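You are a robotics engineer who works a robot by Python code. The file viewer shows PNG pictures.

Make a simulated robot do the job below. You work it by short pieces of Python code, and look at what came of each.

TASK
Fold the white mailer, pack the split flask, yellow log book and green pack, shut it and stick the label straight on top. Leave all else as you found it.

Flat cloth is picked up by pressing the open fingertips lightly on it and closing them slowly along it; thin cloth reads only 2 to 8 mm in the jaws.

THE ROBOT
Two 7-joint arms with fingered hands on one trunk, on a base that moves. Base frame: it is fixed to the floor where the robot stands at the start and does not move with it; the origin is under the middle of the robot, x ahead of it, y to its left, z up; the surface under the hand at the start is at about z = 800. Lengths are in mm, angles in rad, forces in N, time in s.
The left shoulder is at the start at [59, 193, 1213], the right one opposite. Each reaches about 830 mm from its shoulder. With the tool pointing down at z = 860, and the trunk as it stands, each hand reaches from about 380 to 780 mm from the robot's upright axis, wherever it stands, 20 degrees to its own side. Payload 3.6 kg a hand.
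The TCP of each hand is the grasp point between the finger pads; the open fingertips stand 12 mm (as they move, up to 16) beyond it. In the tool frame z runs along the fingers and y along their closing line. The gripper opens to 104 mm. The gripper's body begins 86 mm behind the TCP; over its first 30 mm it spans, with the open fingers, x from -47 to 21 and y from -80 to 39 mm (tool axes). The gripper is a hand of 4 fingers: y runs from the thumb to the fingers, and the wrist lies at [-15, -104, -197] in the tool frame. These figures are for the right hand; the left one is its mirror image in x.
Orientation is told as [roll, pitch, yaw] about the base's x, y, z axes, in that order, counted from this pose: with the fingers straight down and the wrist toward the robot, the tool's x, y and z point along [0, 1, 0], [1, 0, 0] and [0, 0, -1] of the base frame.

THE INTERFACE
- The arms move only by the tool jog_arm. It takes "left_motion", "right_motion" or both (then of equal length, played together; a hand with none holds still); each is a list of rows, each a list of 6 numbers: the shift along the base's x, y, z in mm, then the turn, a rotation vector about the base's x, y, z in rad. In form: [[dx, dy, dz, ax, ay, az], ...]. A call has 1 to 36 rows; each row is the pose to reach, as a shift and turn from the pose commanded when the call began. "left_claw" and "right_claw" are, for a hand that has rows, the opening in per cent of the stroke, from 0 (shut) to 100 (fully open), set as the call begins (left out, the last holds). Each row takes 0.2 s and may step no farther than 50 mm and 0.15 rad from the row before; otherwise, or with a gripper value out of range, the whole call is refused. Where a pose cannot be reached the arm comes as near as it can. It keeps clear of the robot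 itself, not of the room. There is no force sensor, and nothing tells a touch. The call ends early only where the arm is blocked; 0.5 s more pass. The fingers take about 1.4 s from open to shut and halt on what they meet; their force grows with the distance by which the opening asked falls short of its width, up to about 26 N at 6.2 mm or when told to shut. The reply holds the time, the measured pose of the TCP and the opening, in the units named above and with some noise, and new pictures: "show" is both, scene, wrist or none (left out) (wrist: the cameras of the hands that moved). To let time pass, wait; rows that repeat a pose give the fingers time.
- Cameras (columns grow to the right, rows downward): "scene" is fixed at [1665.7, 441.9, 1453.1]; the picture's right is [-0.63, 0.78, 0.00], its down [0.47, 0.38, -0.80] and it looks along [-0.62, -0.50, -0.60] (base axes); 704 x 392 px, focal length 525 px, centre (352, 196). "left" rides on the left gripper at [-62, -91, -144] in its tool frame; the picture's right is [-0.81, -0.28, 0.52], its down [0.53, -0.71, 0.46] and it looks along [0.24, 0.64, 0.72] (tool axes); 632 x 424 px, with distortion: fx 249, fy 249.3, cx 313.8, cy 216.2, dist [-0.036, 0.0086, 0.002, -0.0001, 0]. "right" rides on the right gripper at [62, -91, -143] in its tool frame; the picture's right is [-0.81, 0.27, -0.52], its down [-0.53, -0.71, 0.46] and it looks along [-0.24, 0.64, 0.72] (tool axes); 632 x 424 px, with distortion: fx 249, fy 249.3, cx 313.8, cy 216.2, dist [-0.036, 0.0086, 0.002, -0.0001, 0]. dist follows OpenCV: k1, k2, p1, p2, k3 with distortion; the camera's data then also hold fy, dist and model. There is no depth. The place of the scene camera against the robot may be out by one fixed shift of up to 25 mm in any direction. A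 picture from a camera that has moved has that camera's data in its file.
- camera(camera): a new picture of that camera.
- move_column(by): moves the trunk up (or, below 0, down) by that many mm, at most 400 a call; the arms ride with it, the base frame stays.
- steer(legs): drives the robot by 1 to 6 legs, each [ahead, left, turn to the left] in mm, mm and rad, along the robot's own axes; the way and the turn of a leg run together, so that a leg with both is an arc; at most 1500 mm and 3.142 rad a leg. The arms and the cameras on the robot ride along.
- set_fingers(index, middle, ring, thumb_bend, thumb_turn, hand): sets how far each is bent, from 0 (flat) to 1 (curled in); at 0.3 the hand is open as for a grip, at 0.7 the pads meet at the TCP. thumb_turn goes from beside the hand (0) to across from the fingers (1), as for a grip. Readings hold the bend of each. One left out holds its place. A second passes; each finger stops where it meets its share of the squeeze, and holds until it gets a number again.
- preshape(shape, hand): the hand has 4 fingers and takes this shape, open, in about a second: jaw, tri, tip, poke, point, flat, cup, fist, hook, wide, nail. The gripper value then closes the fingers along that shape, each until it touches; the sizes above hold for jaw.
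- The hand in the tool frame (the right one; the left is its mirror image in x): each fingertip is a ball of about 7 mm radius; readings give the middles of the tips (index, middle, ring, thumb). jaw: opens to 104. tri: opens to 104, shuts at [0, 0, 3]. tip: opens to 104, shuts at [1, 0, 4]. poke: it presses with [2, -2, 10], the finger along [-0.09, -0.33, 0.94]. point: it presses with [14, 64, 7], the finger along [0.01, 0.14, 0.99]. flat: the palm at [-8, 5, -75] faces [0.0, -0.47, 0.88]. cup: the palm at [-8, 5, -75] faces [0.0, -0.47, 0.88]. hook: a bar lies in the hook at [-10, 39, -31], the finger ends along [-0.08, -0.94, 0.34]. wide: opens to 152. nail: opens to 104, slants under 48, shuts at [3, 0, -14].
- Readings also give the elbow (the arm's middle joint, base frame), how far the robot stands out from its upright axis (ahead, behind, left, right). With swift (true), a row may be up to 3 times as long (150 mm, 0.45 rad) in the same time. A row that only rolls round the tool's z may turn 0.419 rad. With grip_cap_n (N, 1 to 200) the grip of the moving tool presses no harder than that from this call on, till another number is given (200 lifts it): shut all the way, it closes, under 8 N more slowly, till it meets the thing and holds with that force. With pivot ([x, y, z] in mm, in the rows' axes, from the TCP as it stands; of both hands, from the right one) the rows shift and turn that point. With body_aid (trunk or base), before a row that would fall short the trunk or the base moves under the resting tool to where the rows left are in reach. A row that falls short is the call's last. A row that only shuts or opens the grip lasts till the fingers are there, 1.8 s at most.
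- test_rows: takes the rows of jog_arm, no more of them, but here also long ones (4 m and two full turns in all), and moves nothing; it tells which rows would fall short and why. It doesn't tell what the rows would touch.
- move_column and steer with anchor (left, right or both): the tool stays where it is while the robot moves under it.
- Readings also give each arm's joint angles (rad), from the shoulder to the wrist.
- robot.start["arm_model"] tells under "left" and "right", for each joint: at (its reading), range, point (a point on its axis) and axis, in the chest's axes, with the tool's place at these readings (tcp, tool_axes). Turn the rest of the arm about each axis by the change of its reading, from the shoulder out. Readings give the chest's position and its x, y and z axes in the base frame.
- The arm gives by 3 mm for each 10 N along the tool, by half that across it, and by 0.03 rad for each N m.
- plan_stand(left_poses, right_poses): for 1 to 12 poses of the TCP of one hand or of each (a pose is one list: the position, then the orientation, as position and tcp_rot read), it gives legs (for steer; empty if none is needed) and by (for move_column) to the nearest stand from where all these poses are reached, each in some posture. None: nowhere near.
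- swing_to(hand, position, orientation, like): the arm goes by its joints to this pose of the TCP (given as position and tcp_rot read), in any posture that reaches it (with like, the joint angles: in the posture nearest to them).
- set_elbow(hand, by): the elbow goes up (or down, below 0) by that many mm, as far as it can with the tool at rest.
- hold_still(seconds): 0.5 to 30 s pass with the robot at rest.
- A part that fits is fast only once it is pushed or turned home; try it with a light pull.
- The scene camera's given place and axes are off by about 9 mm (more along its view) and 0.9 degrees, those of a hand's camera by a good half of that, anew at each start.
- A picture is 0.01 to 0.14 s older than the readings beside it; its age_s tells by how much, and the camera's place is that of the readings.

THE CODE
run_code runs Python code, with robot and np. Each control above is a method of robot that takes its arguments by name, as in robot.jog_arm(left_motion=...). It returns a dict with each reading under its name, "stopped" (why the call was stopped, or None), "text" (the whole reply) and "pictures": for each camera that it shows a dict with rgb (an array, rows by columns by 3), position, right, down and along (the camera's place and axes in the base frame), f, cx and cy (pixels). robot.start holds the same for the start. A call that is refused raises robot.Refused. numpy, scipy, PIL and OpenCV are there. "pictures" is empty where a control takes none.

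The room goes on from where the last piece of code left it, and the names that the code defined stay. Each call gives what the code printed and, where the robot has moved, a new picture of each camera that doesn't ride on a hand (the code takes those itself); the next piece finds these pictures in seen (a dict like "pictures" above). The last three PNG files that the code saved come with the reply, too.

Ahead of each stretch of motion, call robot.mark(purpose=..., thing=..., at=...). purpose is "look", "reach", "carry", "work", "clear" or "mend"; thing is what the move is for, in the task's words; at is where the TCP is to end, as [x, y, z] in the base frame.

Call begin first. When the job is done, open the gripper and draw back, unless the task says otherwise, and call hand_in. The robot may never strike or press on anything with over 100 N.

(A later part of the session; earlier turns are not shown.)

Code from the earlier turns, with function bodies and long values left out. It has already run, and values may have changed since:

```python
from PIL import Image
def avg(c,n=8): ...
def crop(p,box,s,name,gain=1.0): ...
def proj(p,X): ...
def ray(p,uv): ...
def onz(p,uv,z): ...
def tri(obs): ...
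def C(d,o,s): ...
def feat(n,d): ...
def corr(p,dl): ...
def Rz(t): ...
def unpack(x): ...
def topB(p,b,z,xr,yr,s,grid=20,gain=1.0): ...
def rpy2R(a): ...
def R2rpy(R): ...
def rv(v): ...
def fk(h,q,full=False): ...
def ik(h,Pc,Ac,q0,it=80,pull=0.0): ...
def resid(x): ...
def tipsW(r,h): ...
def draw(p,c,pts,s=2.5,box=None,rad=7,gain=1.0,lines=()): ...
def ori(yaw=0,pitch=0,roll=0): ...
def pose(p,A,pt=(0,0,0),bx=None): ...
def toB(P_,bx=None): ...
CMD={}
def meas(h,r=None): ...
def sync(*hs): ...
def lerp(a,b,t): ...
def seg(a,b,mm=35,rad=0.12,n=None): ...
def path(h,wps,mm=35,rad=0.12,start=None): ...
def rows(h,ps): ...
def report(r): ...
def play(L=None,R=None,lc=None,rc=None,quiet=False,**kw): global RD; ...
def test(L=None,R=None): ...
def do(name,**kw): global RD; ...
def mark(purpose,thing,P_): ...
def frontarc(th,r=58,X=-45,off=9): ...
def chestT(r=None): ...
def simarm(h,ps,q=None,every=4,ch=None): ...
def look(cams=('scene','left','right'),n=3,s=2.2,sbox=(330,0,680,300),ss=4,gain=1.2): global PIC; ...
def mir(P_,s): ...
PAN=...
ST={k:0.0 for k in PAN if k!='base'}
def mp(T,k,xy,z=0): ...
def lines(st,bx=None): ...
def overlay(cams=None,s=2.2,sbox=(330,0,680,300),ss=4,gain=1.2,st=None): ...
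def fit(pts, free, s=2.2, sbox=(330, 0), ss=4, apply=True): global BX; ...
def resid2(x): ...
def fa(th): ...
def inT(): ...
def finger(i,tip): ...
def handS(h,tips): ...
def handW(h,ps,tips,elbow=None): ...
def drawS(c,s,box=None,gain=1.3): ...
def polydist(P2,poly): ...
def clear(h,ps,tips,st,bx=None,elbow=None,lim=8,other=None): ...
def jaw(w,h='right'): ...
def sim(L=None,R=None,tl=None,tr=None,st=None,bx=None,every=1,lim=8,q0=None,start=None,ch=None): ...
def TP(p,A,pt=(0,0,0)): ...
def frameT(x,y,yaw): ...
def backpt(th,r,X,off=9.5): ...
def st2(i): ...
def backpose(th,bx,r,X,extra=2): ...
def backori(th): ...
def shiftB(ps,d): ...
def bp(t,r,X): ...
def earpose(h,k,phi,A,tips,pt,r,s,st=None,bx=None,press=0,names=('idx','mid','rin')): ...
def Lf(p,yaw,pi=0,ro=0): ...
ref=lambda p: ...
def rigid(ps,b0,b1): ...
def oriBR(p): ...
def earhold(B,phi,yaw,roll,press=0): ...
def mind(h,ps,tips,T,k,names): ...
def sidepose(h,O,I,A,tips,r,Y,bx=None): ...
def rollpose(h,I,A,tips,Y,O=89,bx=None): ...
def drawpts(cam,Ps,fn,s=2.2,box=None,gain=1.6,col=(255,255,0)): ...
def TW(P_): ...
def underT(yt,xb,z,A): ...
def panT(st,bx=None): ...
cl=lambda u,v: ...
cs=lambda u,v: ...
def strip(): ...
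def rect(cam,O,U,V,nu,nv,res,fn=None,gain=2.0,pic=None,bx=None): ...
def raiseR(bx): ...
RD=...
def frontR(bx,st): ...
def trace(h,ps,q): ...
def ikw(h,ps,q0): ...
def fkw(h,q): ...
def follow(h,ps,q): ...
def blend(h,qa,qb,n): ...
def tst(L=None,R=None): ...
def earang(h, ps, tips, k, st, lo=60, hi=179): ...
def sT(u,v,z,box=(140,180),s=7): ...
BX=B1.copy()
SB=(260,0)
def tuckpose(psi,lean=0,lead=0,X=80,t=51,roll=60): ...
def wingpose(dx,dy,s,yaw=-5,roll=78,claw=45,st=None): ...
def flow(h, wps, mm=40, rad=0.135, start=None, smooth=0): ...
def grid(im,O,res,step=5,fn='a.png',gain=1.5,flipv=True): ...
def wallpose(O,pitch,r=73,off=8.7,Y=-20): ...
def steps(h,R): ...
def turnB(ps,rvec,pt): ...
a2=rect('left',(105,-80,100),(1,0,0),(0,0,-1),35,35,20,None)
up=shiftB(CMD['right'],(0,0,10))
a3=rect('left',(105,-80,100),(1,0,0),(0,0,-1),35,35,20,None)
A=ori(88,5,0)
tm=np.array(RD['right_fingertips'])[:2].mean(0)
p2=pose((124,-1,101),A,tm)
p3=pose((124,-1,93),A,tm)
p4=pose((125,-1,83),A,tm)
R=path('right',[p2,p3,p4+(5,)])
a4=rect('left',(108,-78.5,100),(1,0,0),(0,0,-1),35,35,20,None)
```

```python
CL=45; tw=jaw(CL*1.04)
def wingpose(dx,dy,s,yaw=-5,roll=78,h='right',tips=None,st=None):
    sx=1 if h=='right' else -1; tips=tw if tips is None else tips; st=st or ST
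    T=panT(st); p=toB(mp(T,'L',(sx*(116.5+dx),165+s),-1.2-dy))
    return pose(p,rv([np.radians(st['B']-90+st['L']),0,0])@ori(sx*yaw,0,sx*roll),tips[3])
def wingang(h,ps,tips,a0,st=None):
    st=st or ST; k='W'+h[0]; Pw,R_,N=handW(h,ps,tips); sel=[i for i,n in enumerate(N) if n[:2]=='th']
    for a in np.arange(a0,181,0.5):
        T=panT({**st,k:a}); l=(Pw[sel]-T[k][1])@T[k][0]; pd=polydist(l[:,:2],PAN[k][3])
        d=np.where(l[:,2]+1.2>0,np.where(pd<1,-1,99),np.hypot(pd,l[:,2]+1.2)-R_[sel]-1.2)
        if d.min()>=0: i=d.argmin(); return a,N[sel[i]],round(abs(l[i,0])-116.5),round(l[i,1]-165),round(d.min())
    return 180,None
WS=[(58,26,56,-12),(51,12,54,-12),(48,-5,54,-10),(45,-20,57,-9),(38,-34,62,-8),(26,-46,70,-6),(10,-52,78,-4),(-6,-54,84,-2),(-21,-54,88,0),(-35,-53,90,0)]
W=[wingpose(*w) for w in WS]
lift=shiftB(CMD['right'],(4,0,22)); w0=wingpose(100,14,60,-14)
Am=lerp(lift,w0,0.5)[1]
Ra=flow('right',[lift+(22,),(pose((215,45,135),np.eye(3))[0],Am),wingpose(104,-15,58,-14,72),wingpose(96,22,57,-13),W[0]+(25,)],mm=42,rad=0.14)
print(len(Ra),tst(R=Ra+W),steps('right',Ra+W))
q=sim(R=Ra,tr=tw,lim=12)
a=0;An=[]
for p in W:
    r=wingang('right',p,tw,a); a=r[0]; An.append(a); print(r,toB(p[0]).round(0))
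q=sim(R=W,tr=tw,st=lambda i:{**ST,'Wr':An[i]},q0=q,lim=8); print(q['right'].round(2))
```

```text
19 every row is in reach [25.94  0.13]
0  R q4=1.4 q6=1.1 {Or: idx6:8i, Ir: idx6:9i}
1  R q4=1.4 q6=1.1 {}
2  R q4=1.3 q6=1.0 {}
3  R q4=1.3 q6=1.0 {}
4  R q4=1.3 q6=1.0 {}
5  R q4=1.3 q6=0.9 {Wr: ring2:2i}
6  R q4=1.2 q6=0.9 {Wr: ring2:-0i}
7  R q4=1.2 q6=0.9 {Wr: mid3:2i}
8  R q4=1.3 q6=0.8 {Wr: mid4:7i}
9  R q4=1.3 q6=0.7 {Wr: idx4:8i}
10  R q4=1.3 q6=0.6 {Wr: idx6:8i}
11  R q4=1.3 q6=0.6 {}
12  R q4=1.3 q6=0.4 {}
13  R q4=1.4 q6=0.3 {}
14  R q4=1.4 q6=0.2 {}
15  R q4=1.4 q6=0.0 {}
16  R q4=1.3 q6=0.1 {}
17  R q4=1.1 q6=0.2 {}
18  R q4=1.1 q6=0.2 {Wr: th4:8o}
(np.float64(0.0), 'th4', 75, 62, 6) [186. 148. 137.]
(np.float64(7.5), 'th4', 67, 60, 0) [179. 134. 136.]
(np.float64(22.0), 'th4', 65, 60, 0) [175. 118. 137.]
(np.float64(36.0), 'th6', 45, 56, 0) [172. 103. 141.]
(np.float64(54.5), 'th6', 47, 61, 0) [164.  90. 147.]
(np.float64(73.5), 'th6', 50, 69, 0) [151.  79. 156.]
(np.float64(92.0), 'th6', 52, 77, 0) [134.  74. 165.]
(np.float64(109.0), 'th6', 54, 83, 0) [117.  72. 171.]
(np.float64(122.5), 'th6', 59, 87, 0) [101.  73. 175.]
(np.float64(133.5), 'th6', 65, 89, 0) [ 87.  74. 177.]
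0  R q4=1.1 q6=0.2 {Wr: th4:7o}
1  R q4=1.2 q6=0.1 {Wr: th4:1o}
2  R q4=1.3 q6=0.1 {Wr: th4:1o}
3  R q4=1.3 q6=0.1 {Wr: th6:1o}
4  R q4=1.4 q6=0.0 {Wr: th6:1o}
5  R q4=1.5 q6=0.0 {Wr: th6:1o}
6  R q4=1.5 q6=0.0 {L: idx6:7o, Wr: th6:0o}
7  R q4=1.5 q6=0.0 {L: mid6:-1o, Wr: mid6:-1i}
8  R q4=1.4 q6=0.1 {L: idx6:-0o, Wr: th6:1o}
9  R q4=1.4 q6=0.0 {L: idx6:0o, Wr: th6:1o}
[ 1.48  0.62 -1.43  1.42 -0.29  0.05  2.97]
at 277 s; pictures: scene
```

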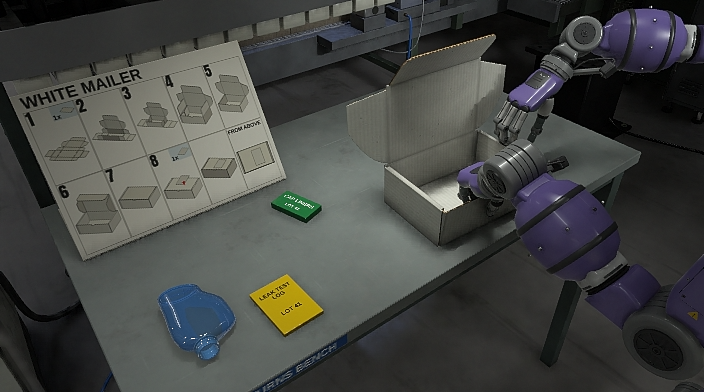

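```python
WS=[(58,26,56,-12),(51,12,54,-12),(48,-5,54,-10),(45,-20,57,-9),(38,-33,62,-8),(26,-43,70,-6),(10,-47,78,-4),(-6,-48,84,-2),(-21,-51,88,0),(-34,-52,90,0)]
W=[wingpose(*w) for w in WS]
Am=lerp(lift,w0,0.45)[1]
Ra=flow('right',[lift+(22,),(pose((232,5,135),np.eye(3))[0],Am),wingpose(120,-35,58,-14,66),wingpose(104,18,57,-13),W[0]+(28,)],mm=42,rad=0.14)
t=tst(R=Ra+W); print(len(Ra),t,steps('right',Ra+W))
q=sim(R=Ra,tr=tw,lim=12)
bad=min([min([float(v.split(':')[1].rstrip('io')) for v in clear('right',p,tw,ST,None,None,30).values()] or [30]) for p in Ra[1:-1]]); print(bad)
if t.startswith('every') and bad>9:
    mark('reach','white mailer right lid wing',W[0])
    Lp=shiftB(CMD['left'],(0,0,-3))
    ok=play(L=[CMD['left']]*(len(Ra)-1)+[Lp],R=Ra,rc=CL,quiet=True)
    mark('work','white mailer right lid wing',W[-1])
    if ok: play(R=W[1:])
    ST['Wr']=132
    look(n=3,sbox=(260,0,610,320)); overlay(sbox=(260,0,610,320))
```

```text
19 every row is in reach [36.46  0.14]
0  R q4=1.4 q6=1.1 {Or: idx6:9i, Ir: idx6:9i}
1  R q4=1.4 q6=1.0 {}
2  R q4=1.4 q6=1.0 {}
3  R q4=1.4 q6=1.0 {}
4  R q4=1.4 q6=0.9 {}
5  R q4=1.4 q6=0.9 {}
6  R q4=1.4 q6=0.9 {}
7  R q4=1.4 q6=0.8 {}
8  R q4=1.4 q6=0.7 {}
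9  R q4=1.4 q6=0.6 {}
10  R q4=1.5 q6=0.5 {}
11  R q4=1.5 q6=0.4 {}
12  R q4=1.5 q6=0.2 {}
13  R q4=1.5 q6=0.1 {}
14  R q4=1.5 q6=-0.0 {}
15  R q4=1.5 q6=-0.0 {}
16  R q4=1.3 q6=0.1 {}
17  R q4=1.2 q6=0.2 {}
18  R q4=1.1 q6=0.2 {Wr: th4:8o}
17.0
left tcp [-11.2 -81.7  36.7] err [-2.5  1.2  7.7] [20.  2.  3.] w 0.0 bend [0.71, 0.72, 0.73, 0.69, 1.0] elbow [ -56. -453.  105.]
   tips [[-2.7, -77.7, 35.4], [-22.0, -78.4, 31.9], [-37.0, -78.9, 32.6], [-8.1, -89.7, 35.5]] q [ 0.48  0.01  0.06  2.   -2.74  1.4   2.98]
right tcp [ 86.9  73.1 175.4] err [-0.9 -2.  -1.1] [ 5. -2.  4.] w 51.0 bend [0.52, 0.52, 0.52, 0.48, 0.99] elbow [ 480. -225.  289.]
   tips [[81.7, 104.3, 178.1], [84.8, 103.1, 161.3], [92.9, 101.6, 147.1], [84.5, 37.2, 178.6]] q [ 1.49  0.63 -1.45  1.42  0.05  0.05  2.64]
t 284.0 stopped None chest [ 148. -506.  423.] {"right joints allow a turn about the tool's z of": [0.698, -1.222]}
at 284 s; pictures: scene, scene.png, left.png, right.png
```

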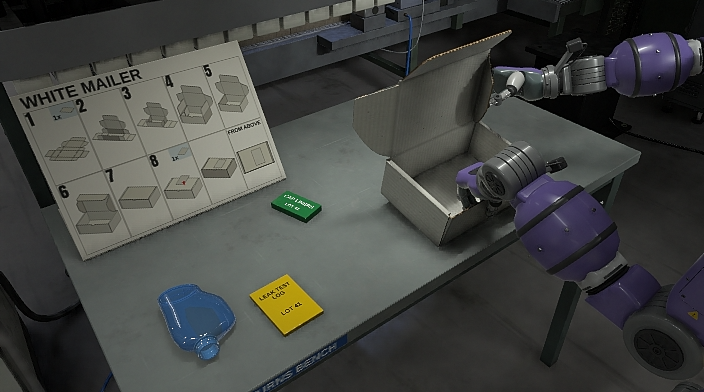

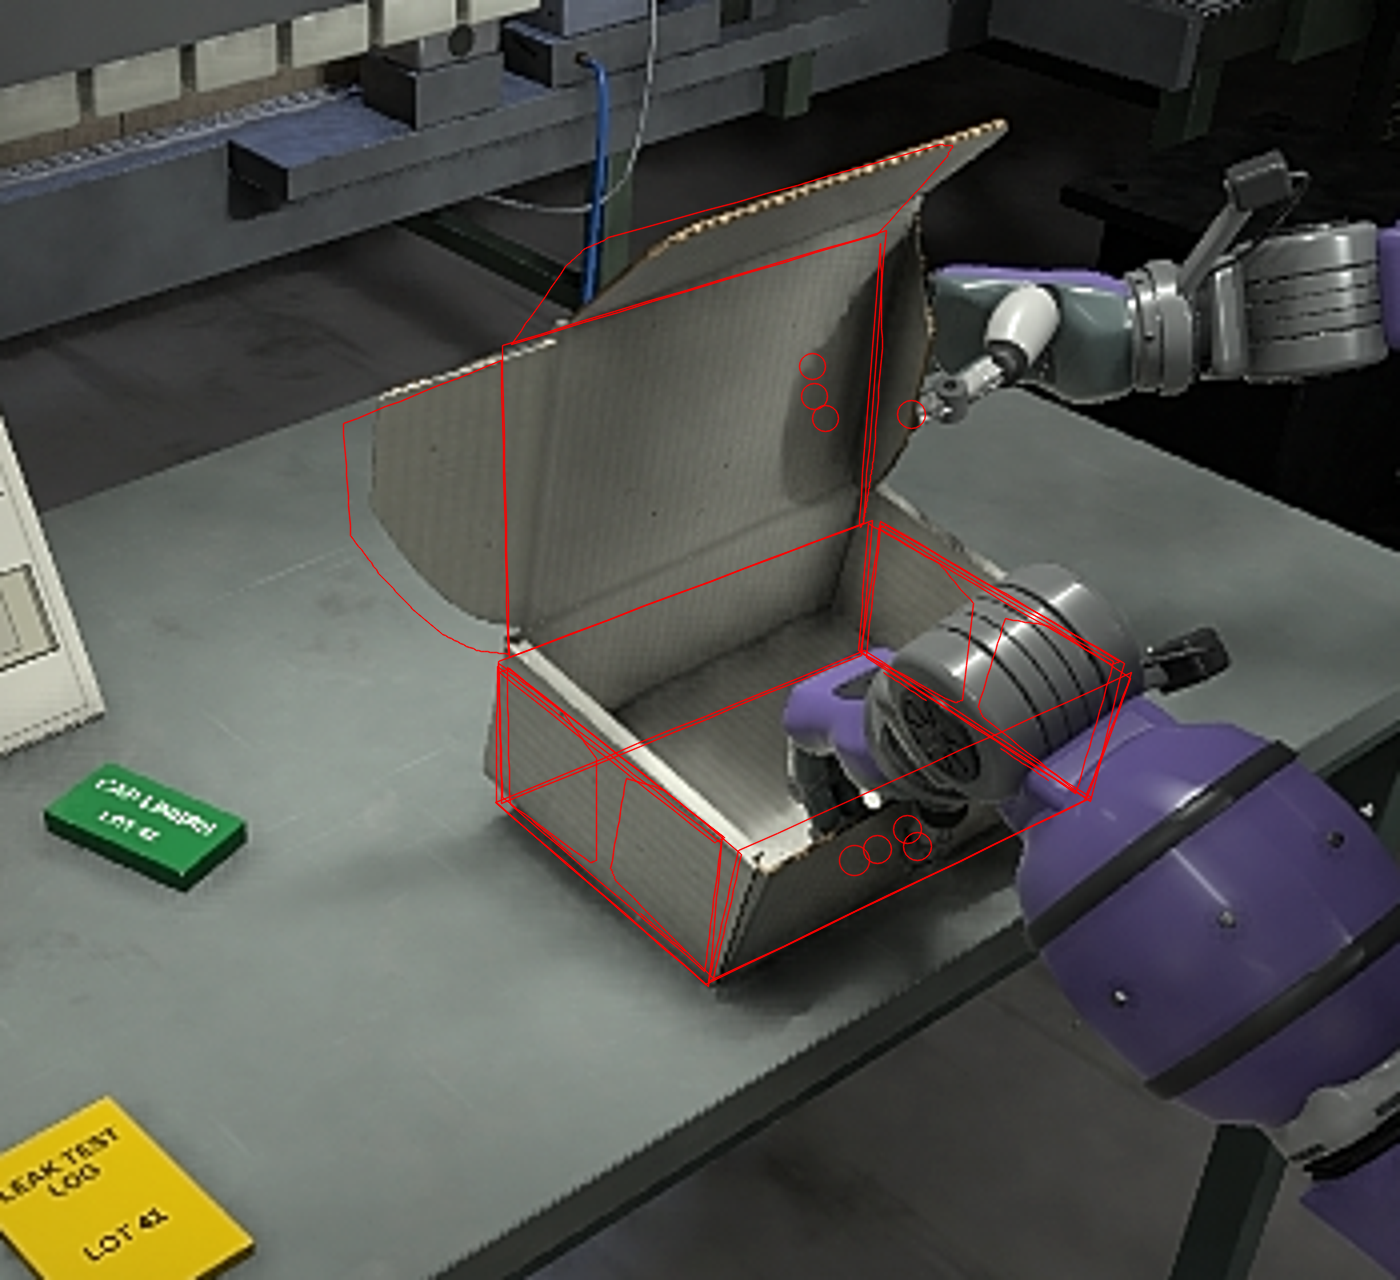

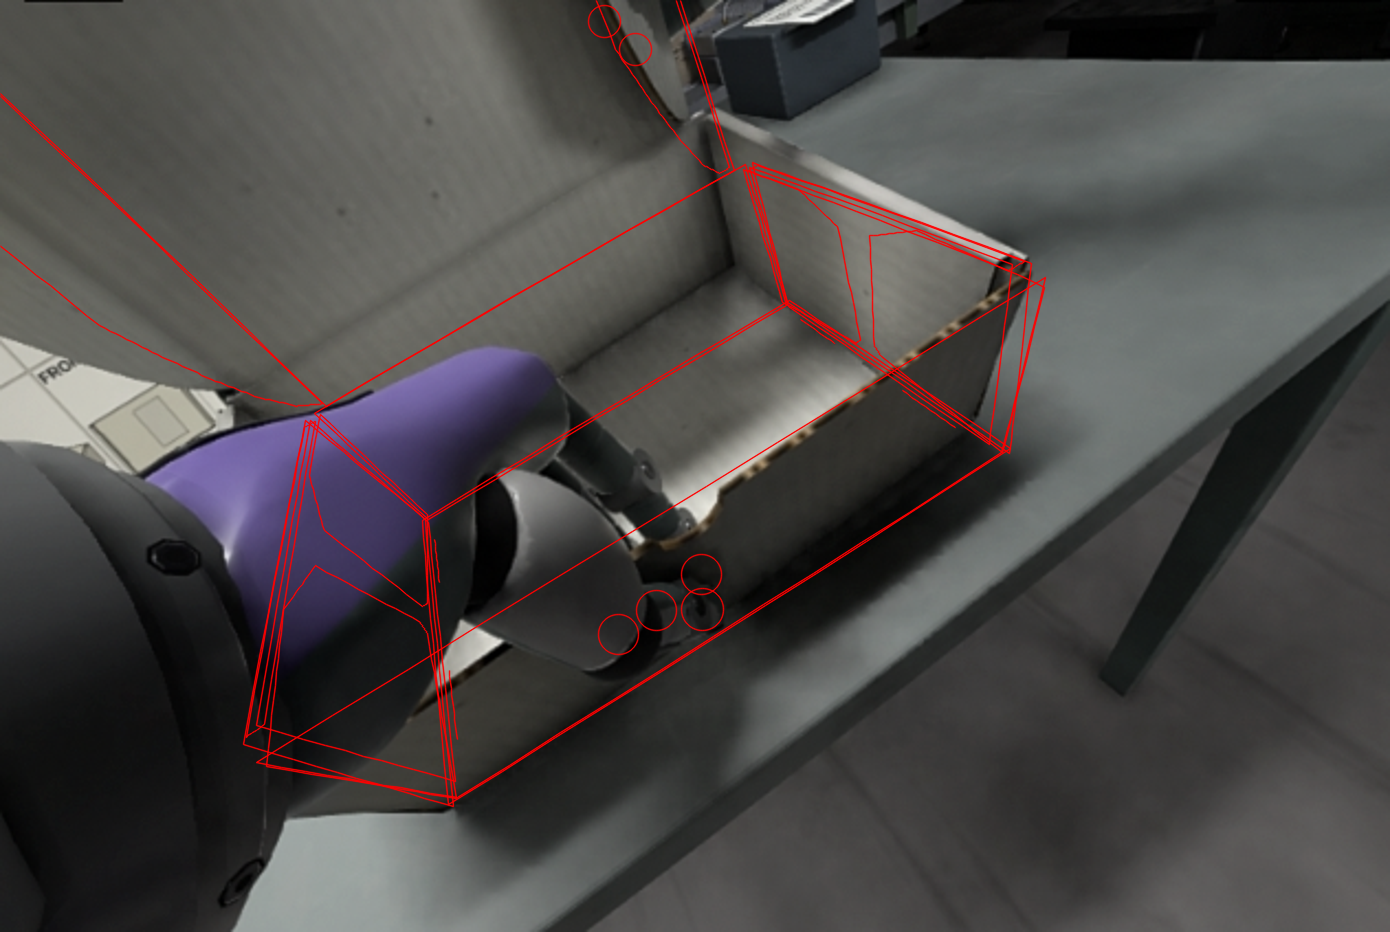

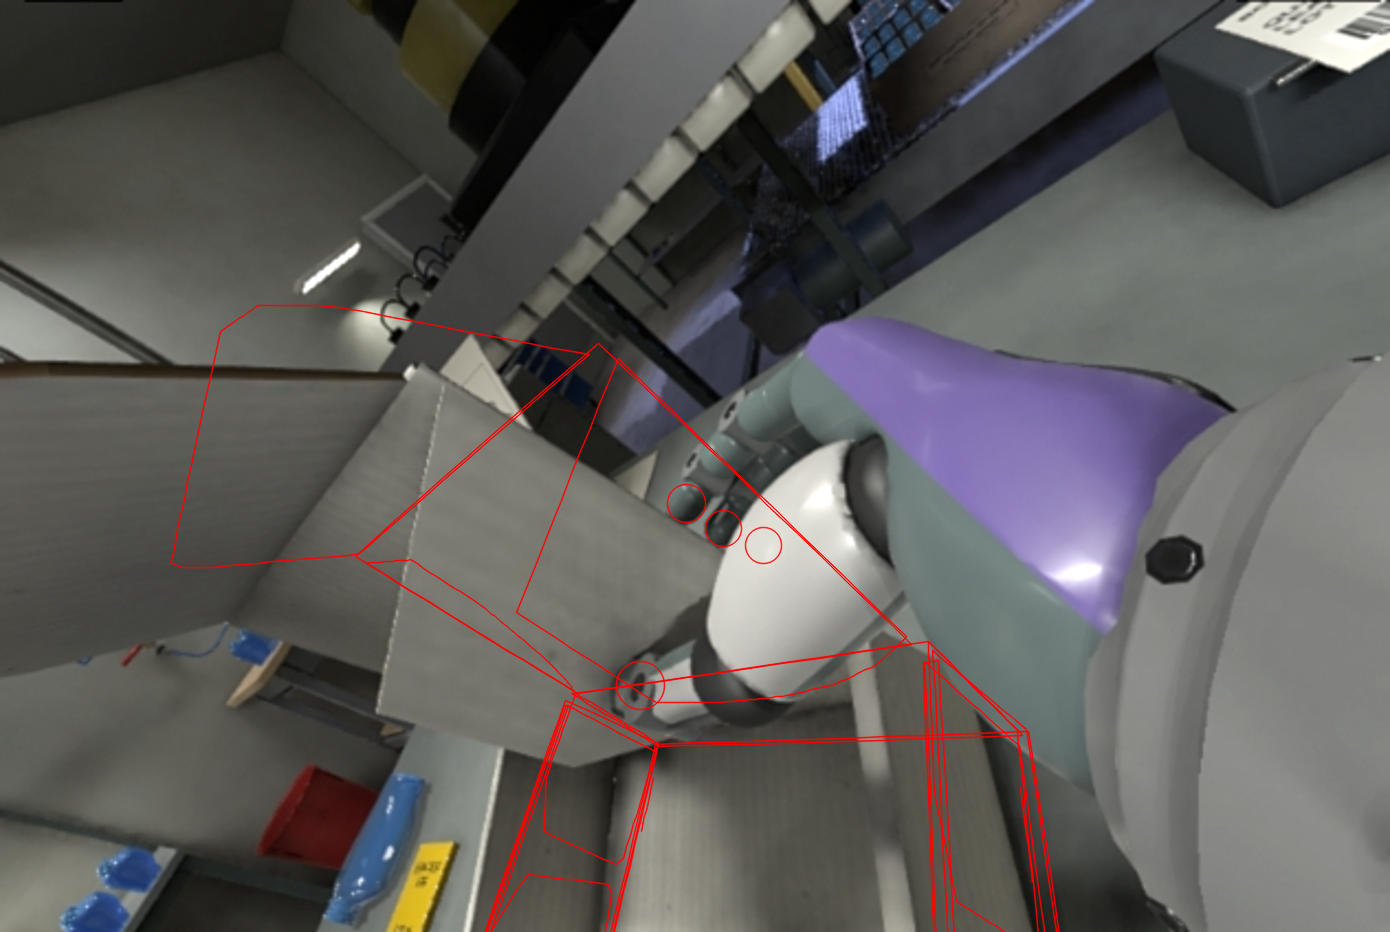

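```python
ST.update(Wr=105); BXk=BX.copy()
pts=[('scene','base',(-126.3,-82),(715,986)),('scene','base',(-126.3,82),(485,770)),('scene','L',(-116.5,325),(560,322)),('scene','L',(116.5,325),(920,198)),('scene','Wl',(-189.1,291.9),(378,397)),('scene','L',(-116.5,165),(518,628)),
('left','Or',(210,-83),(1026,260)),('left','base',(126.3,-82),(975,419)),('left','base',(-126.3,-82),(448,807)),('left','L',(116.5,165),(688,122)),
('right','Wr',(189.1,291.9),(379,712)),('right','Wr',(189.1,235.4),(575,767)),('right','Wr',(116.5,318),(445,383)),('right','L',(116.5,325),(415,368)),('right','L',(-116.5,325),(228,622))]
fit(pts,['x','y','yaw','tx','ty','dz','B','L','Wr'],sbox=SB)
T=panT(ST)
for c in ((-126.3,-82),(126.3,-82),(126.3,82),(-126.3,82)): print(c,toB(mp(T,'base',c,-2.4),BXk).round(1))
tp=tipsW(RD,'right')
for k in ('L','Wr'): print(k,((tp-T[k][1])@T[k][0]).round(1).tolist())
tl=tipsW(RD,'left'); print('F',((tl-T['F'][1])@T['F'][0]).round(1).tolist())
overlay(sbox=(260,0,610,320))
```

```text
{'x': -6.6, 'y': 6.1, 'yaw': 4.8, 'tx': 10.6, 'ty': -0.0, 'dz': 16.3, 'B': 88.1, 'L': -3.3, 'Wr': 125.2} res [1.1 0.9 2.1 1.5 0.8 1.7 0.6 1.8 1.7 4.4 0.4 1.5 0.2 0.5 0.7]
(-126.3, -82) [-125.8  -84.2    1.3]
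(126.3, -82) [125.9 -63.3   1.4]
(126.3, 82) [112.5  97.4  31.5]
(-126.3, 82) [-139.2   76.4   31.4]
L [[96.2, 226.0, -29.5], [99.2, 209.4, -26.4], [107.1, 195.5, -22.9], [93.4, 232.9, 37.3]]
Wr [[105.1, 226.0, 31.6], [105.9, 209.4, 27.4], [104.3, 195.5, 18.9], [161.3, 232.9, -4.6]]
F [[-3.1, -114.5, 4.9], [-22.3, -110.9, 4.8], [-37.4, -111.4, 5.7], [-9.4, -117.9, -6.1]]
at 284 s; pictures: scene.png, left.png, right.png
```

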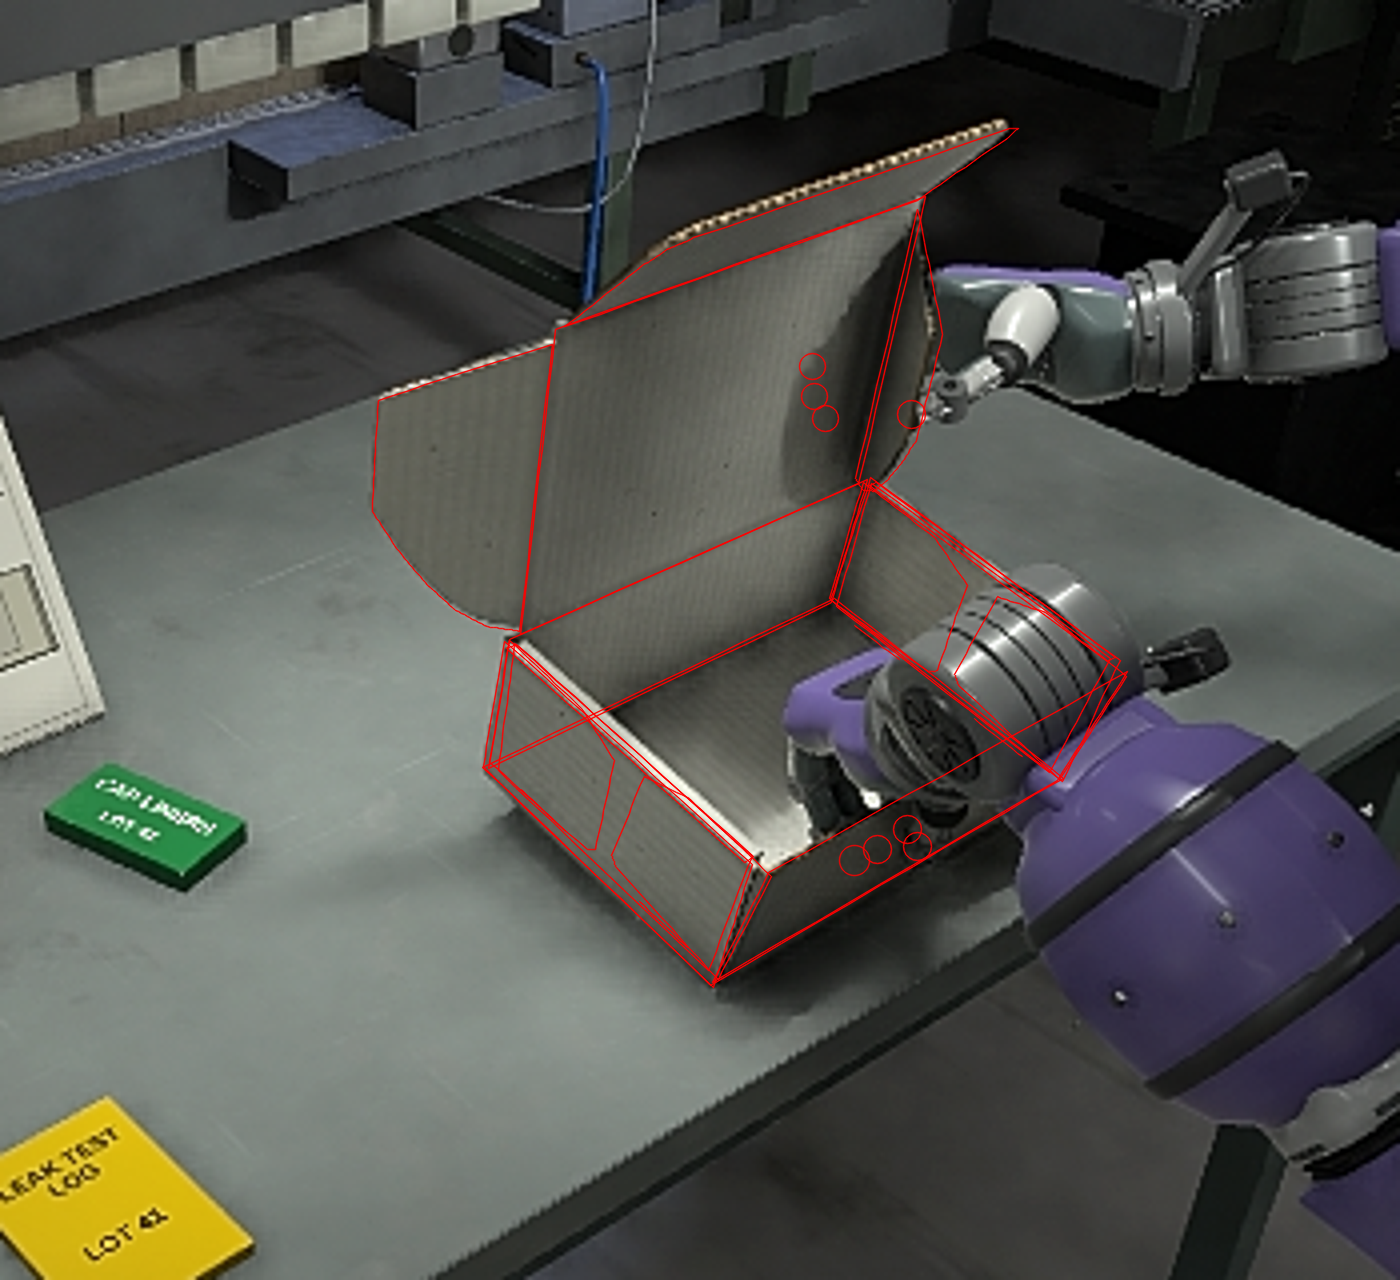

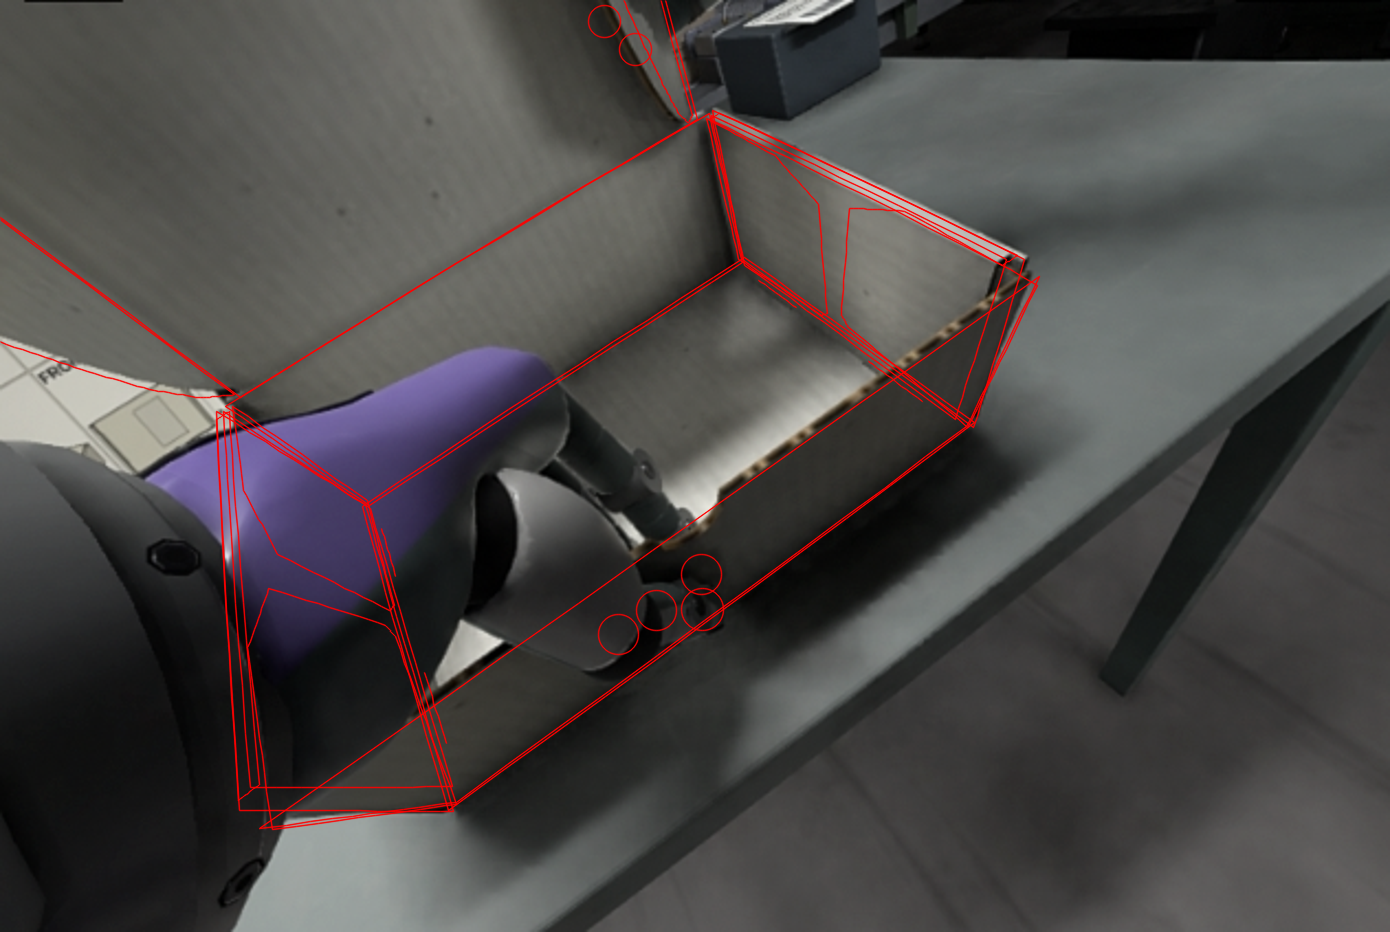

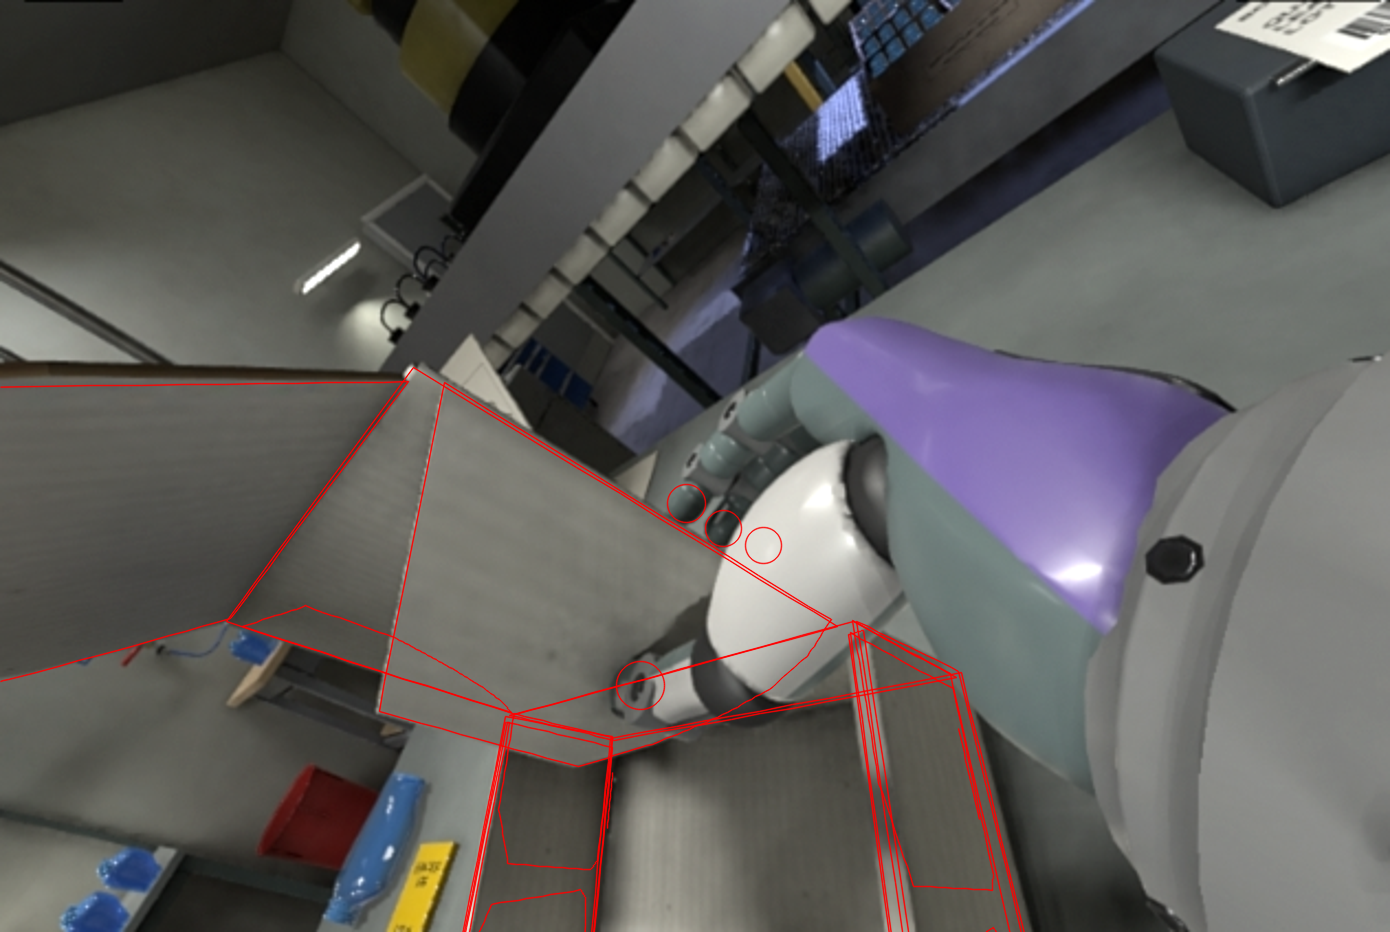

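```python
Tn=panT(ST)['L']
B2=BXk.copy(); B2[3]+=np.radians(4); B2[:3]+=Rz(BXk[3])@np.array([-6,0.5,0])
st2={**ST,'tx':0,'ty':0,'dz':0,'B':86,'L':-1}
T2=panT(st2,B2)['L']
D=T2[0]@Tn[0].T
cur=CMD['right']; tgt=(D@(cur[0]-Tn[1])+T2[1],D@cur[1])
BX=B2.copy(); ST=dict(st2)
tgt=shiftB(tgt,(-8,3,-2))
tgt=(tgt[0],Rz(BX[3])@rv([np.radians(-5),0,0])@ori(0,0,80))
print(toB(cur[0]).round(1),toB(tgt[0]).round(1))
R=flow('right',[tgt],mm=11,rad=0.06); L=[shiftB(CMD['left'],(0,0,2)),shiftB(CMD['left'],(0,0,4))]
t=tst(L+[L[-1]]*(len(R)-2),R); print(len(R),t)
if t.startswith('every'):
    mark('work','white mailer right lid wing',tgt)
    play(L,R)
    ST['Wr']=138
    look(n=3,sbox=(260,0,610,320)); overlay(sbox=(260,0,610,320))
```

```text
[ 98.8  67.9 176.5] [ 91.9  94.8 144.1]
4 every row is in reach
left tcp [ -9.7 -82.5  37.2] err [-1.1  0.5  4.2] [10.  1.  4.] w 0.0 bend [0.7, 0.72, 0.73, 0.7, 1.0] elbow [ -81. -447.  106.]
   tips [[-1.8, -78.5, 35.3], [-19.7, -78.2, 32.2], [-35.2, -78.0, 33.1], [-6.9, -89.6, 35.9]] q [ 0.48  0.01  0.06  2.   -2.74  1.41  2.98]
right tcp [ 91.8  94.1 144.4] err [-0.2 -0.7  0.3] [ 1.  1. -0.] w 47.8 bend [0.52, 0.52, 0.52, 0.51, 1.0] elbow [ 427. -246.  274.]
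   tips [[86.8, 125.3, 146.9], [89.3, 123.8, 130.0], [96.8, 122.1, 115.6], [88.6, 62.4, 147.4]] q [ 1.48  0.48 -1.46  1.08  0.05  0.31  2.63]
t 285.3 stopped None chest [ 119. -517.  423.] {"left joints allow a turn about the tool's z of": [6.283, 0.0], "right joints allow a turn about the tool's z of": [0.524, -0.698]}
at 285 s; pictures: scene, scene.png, left.png, right.png
```

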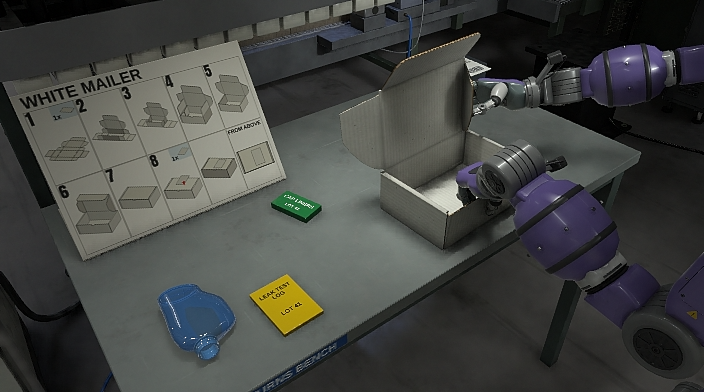

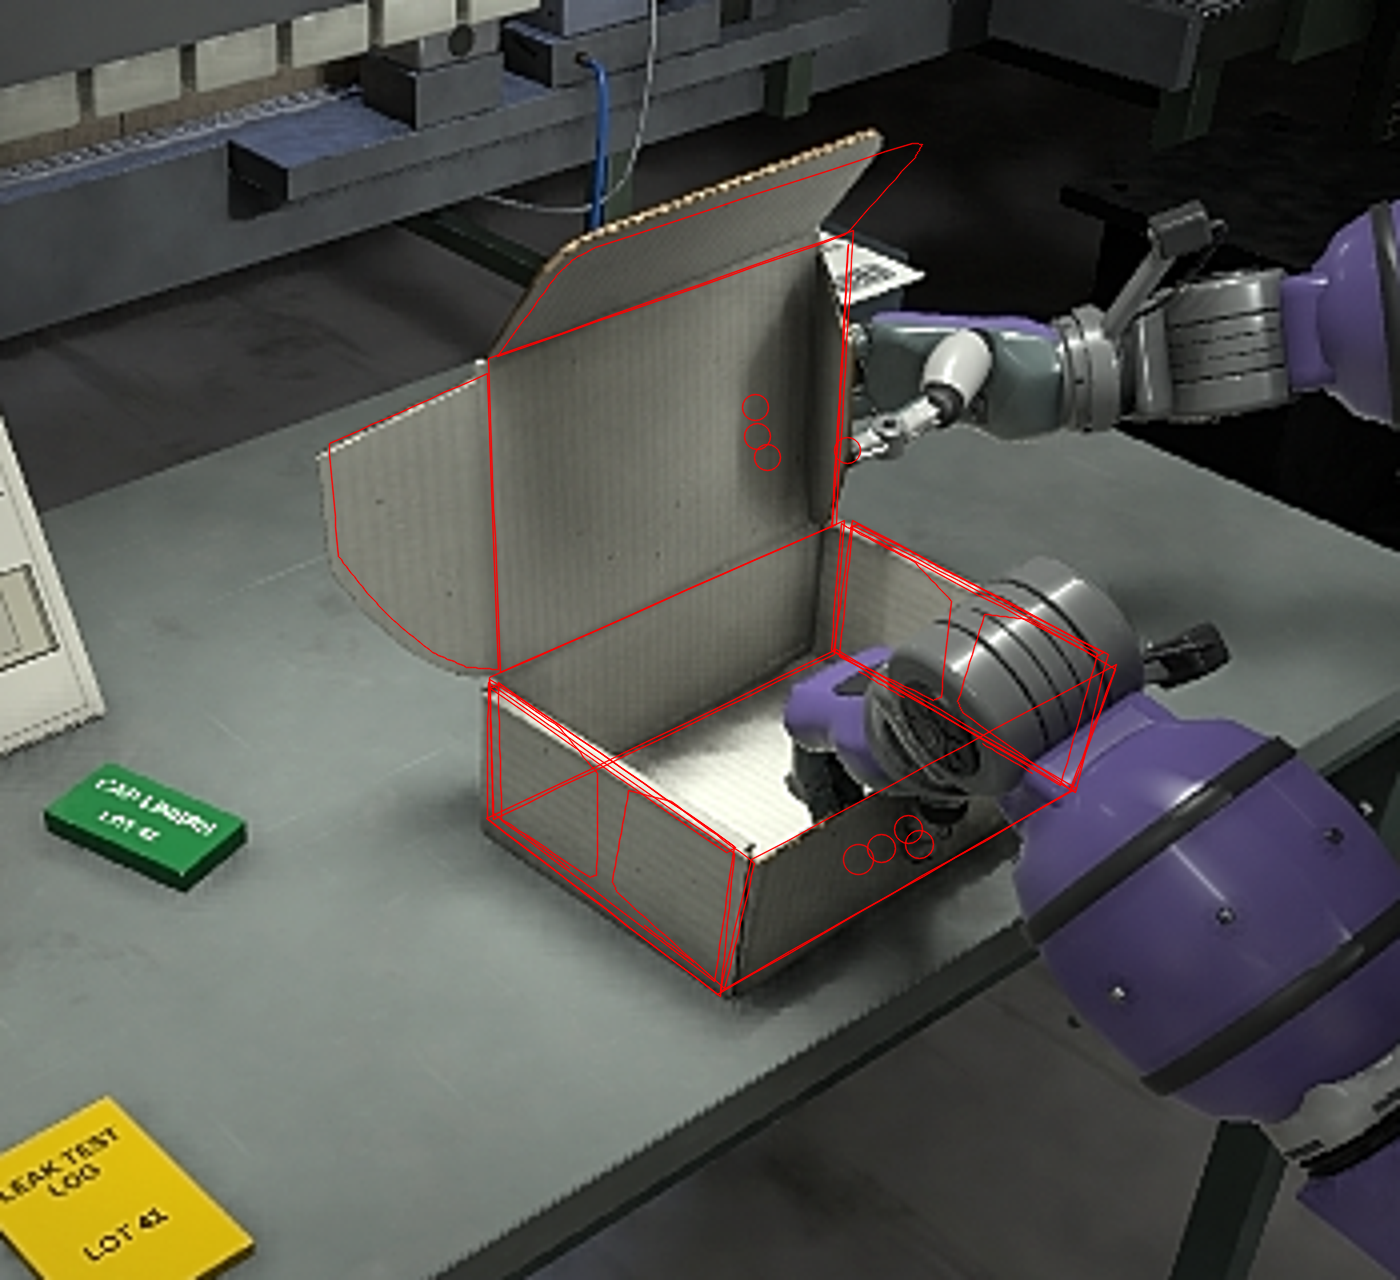

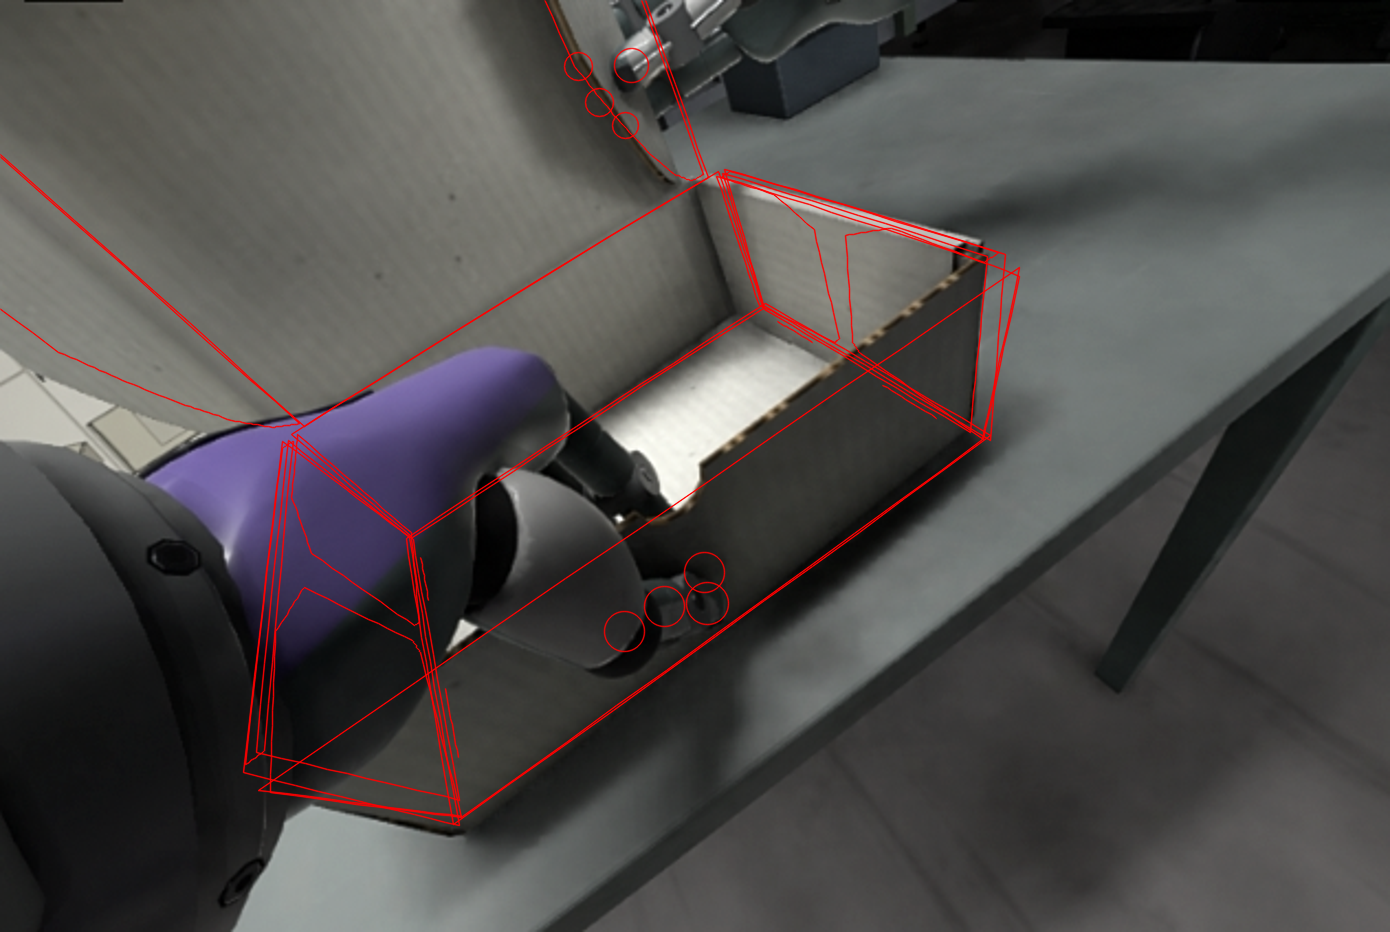

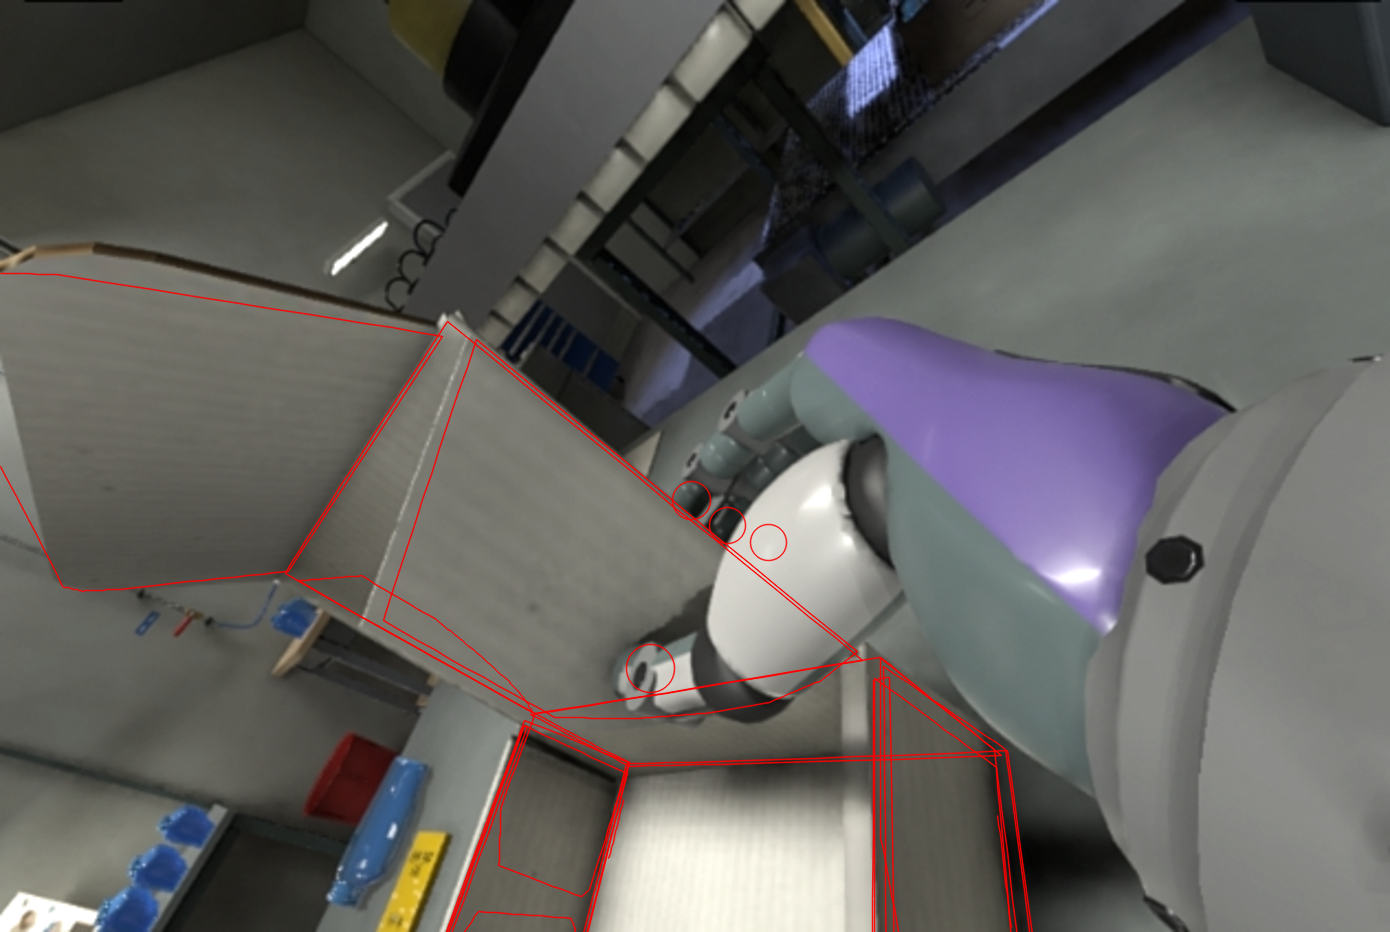

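```python
pts=[('scene','base',(-126.3,-82),(733,995)),('scene','base',(-126.3,82),(484,828)),('scene','L',(-116.5,325),(478,362)),('scene','L',(116.5,325),(820,230)),('scene','Wl',(-189.1,291.9),(318,457)),('scene','L',(-116.5,165),(490,675)),
('left','Or',(210,-83),(980,243)),('left','base',(126.3,-82),(968,427)),('left','base',(-126.3,-82),(462,830)),('left','L',(116.5,165),(678,183)),
('right','Wr',(189.1,291.9),(362,623)),('right','Wr',(116.5,318),(466,338)),('right','L',(116.5,325),(447,316)),('right','L',(-116.5,325),(280,578)),('left','F',(123.2,-164.8),(988,257))]
fit(pts,['x','y','yaw','B','L','Wr','F'],sbox=SB); inT()
T=panT(ST); tp=tipsW(RD,'right')
for k in ('L','Wr'): print(k,((tp-T[k][1])@T[k][0]).round(1).tolist())
```

```text
{'x': -3.9, 'y': 3.6, 'yaw': 3.0, 'B': 86.7, 'L': -2.1, 'Wr': 126.7, 'F': 84.7} res [2.6 1.4 1.1 1.4 0.2 1.8 1.3 2.3 2.6 3.9 7.2 5.8 3.2 1.8 0.9]
box in table frame [-127.1   23.8    0. ] 2.7
L [[97.0, 230.4, -25.1], [99.4, 213.4, -25.1], [106.8, 198.8, -24.4], [95.4, 224.9, 37.6]]
Wr [[109.0, 230.4, 28.6], [107.6, 213.4, 26.7], [103.7, 198.8, 20.3], [160.2, 224.9, -7.6]]
at 285 s; pictures: none, as the robot has not moved
```

```python
c=CMD['right']; R=[shiftB(c,(-7,-2,0)),shiftB(c,(-12,-5,0)),shiftB(c,(-14,-7,0))]
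mark('work','white mailer right lid wing',R[-1])
play(R=R,rc=3)
ST['Wr']=170
look(n=3,sbox=(260,0,610,320)); overlay(sbox=(260,0,610,320))
```

```text
left tcp [-10.3 -85.9  36.9] err [-1.   0.3  3.9] [10.  1.  4.] w 0.0 bend [0.7, 0.72, 0.73, 0.69, 1.0] elbow [-101. -446.  106.]
   tips [[-3.3, -83.3, 35.0], [-16.4, -81.9, 32.1], [-35.6, -80.0, 32.8], [-8.6, -93.6, 35.8]] q [ 0.48  0.01  0.06  2.   -2.74  1.41  2.98]
right tcp [ 86.7  77.4 145.4] err [ 0.2 -1.6  1.3] [ 0. -3. -4.] w 36.4 bend [0.6, 0.6, 0.61, 0.54, 1.0] elbow [ 414. -267.  268.]
   tips [[82.6, 98.3, 148.6], [85.8, 96.7, 132.4], [93.5, 94.3, 115.9], [81.7, 45.0, 147.2]] q [ 1.46  0.47 -1.45  1.12  0.05  0.26  2.62]
t 286.4 stopped None chest [  95. -526.  423.] {"right joints allow a turn about the tool's z of": [0.524, -0.698]}
at 286 s; pictures: scene, scene.png, left.png, right.png
```

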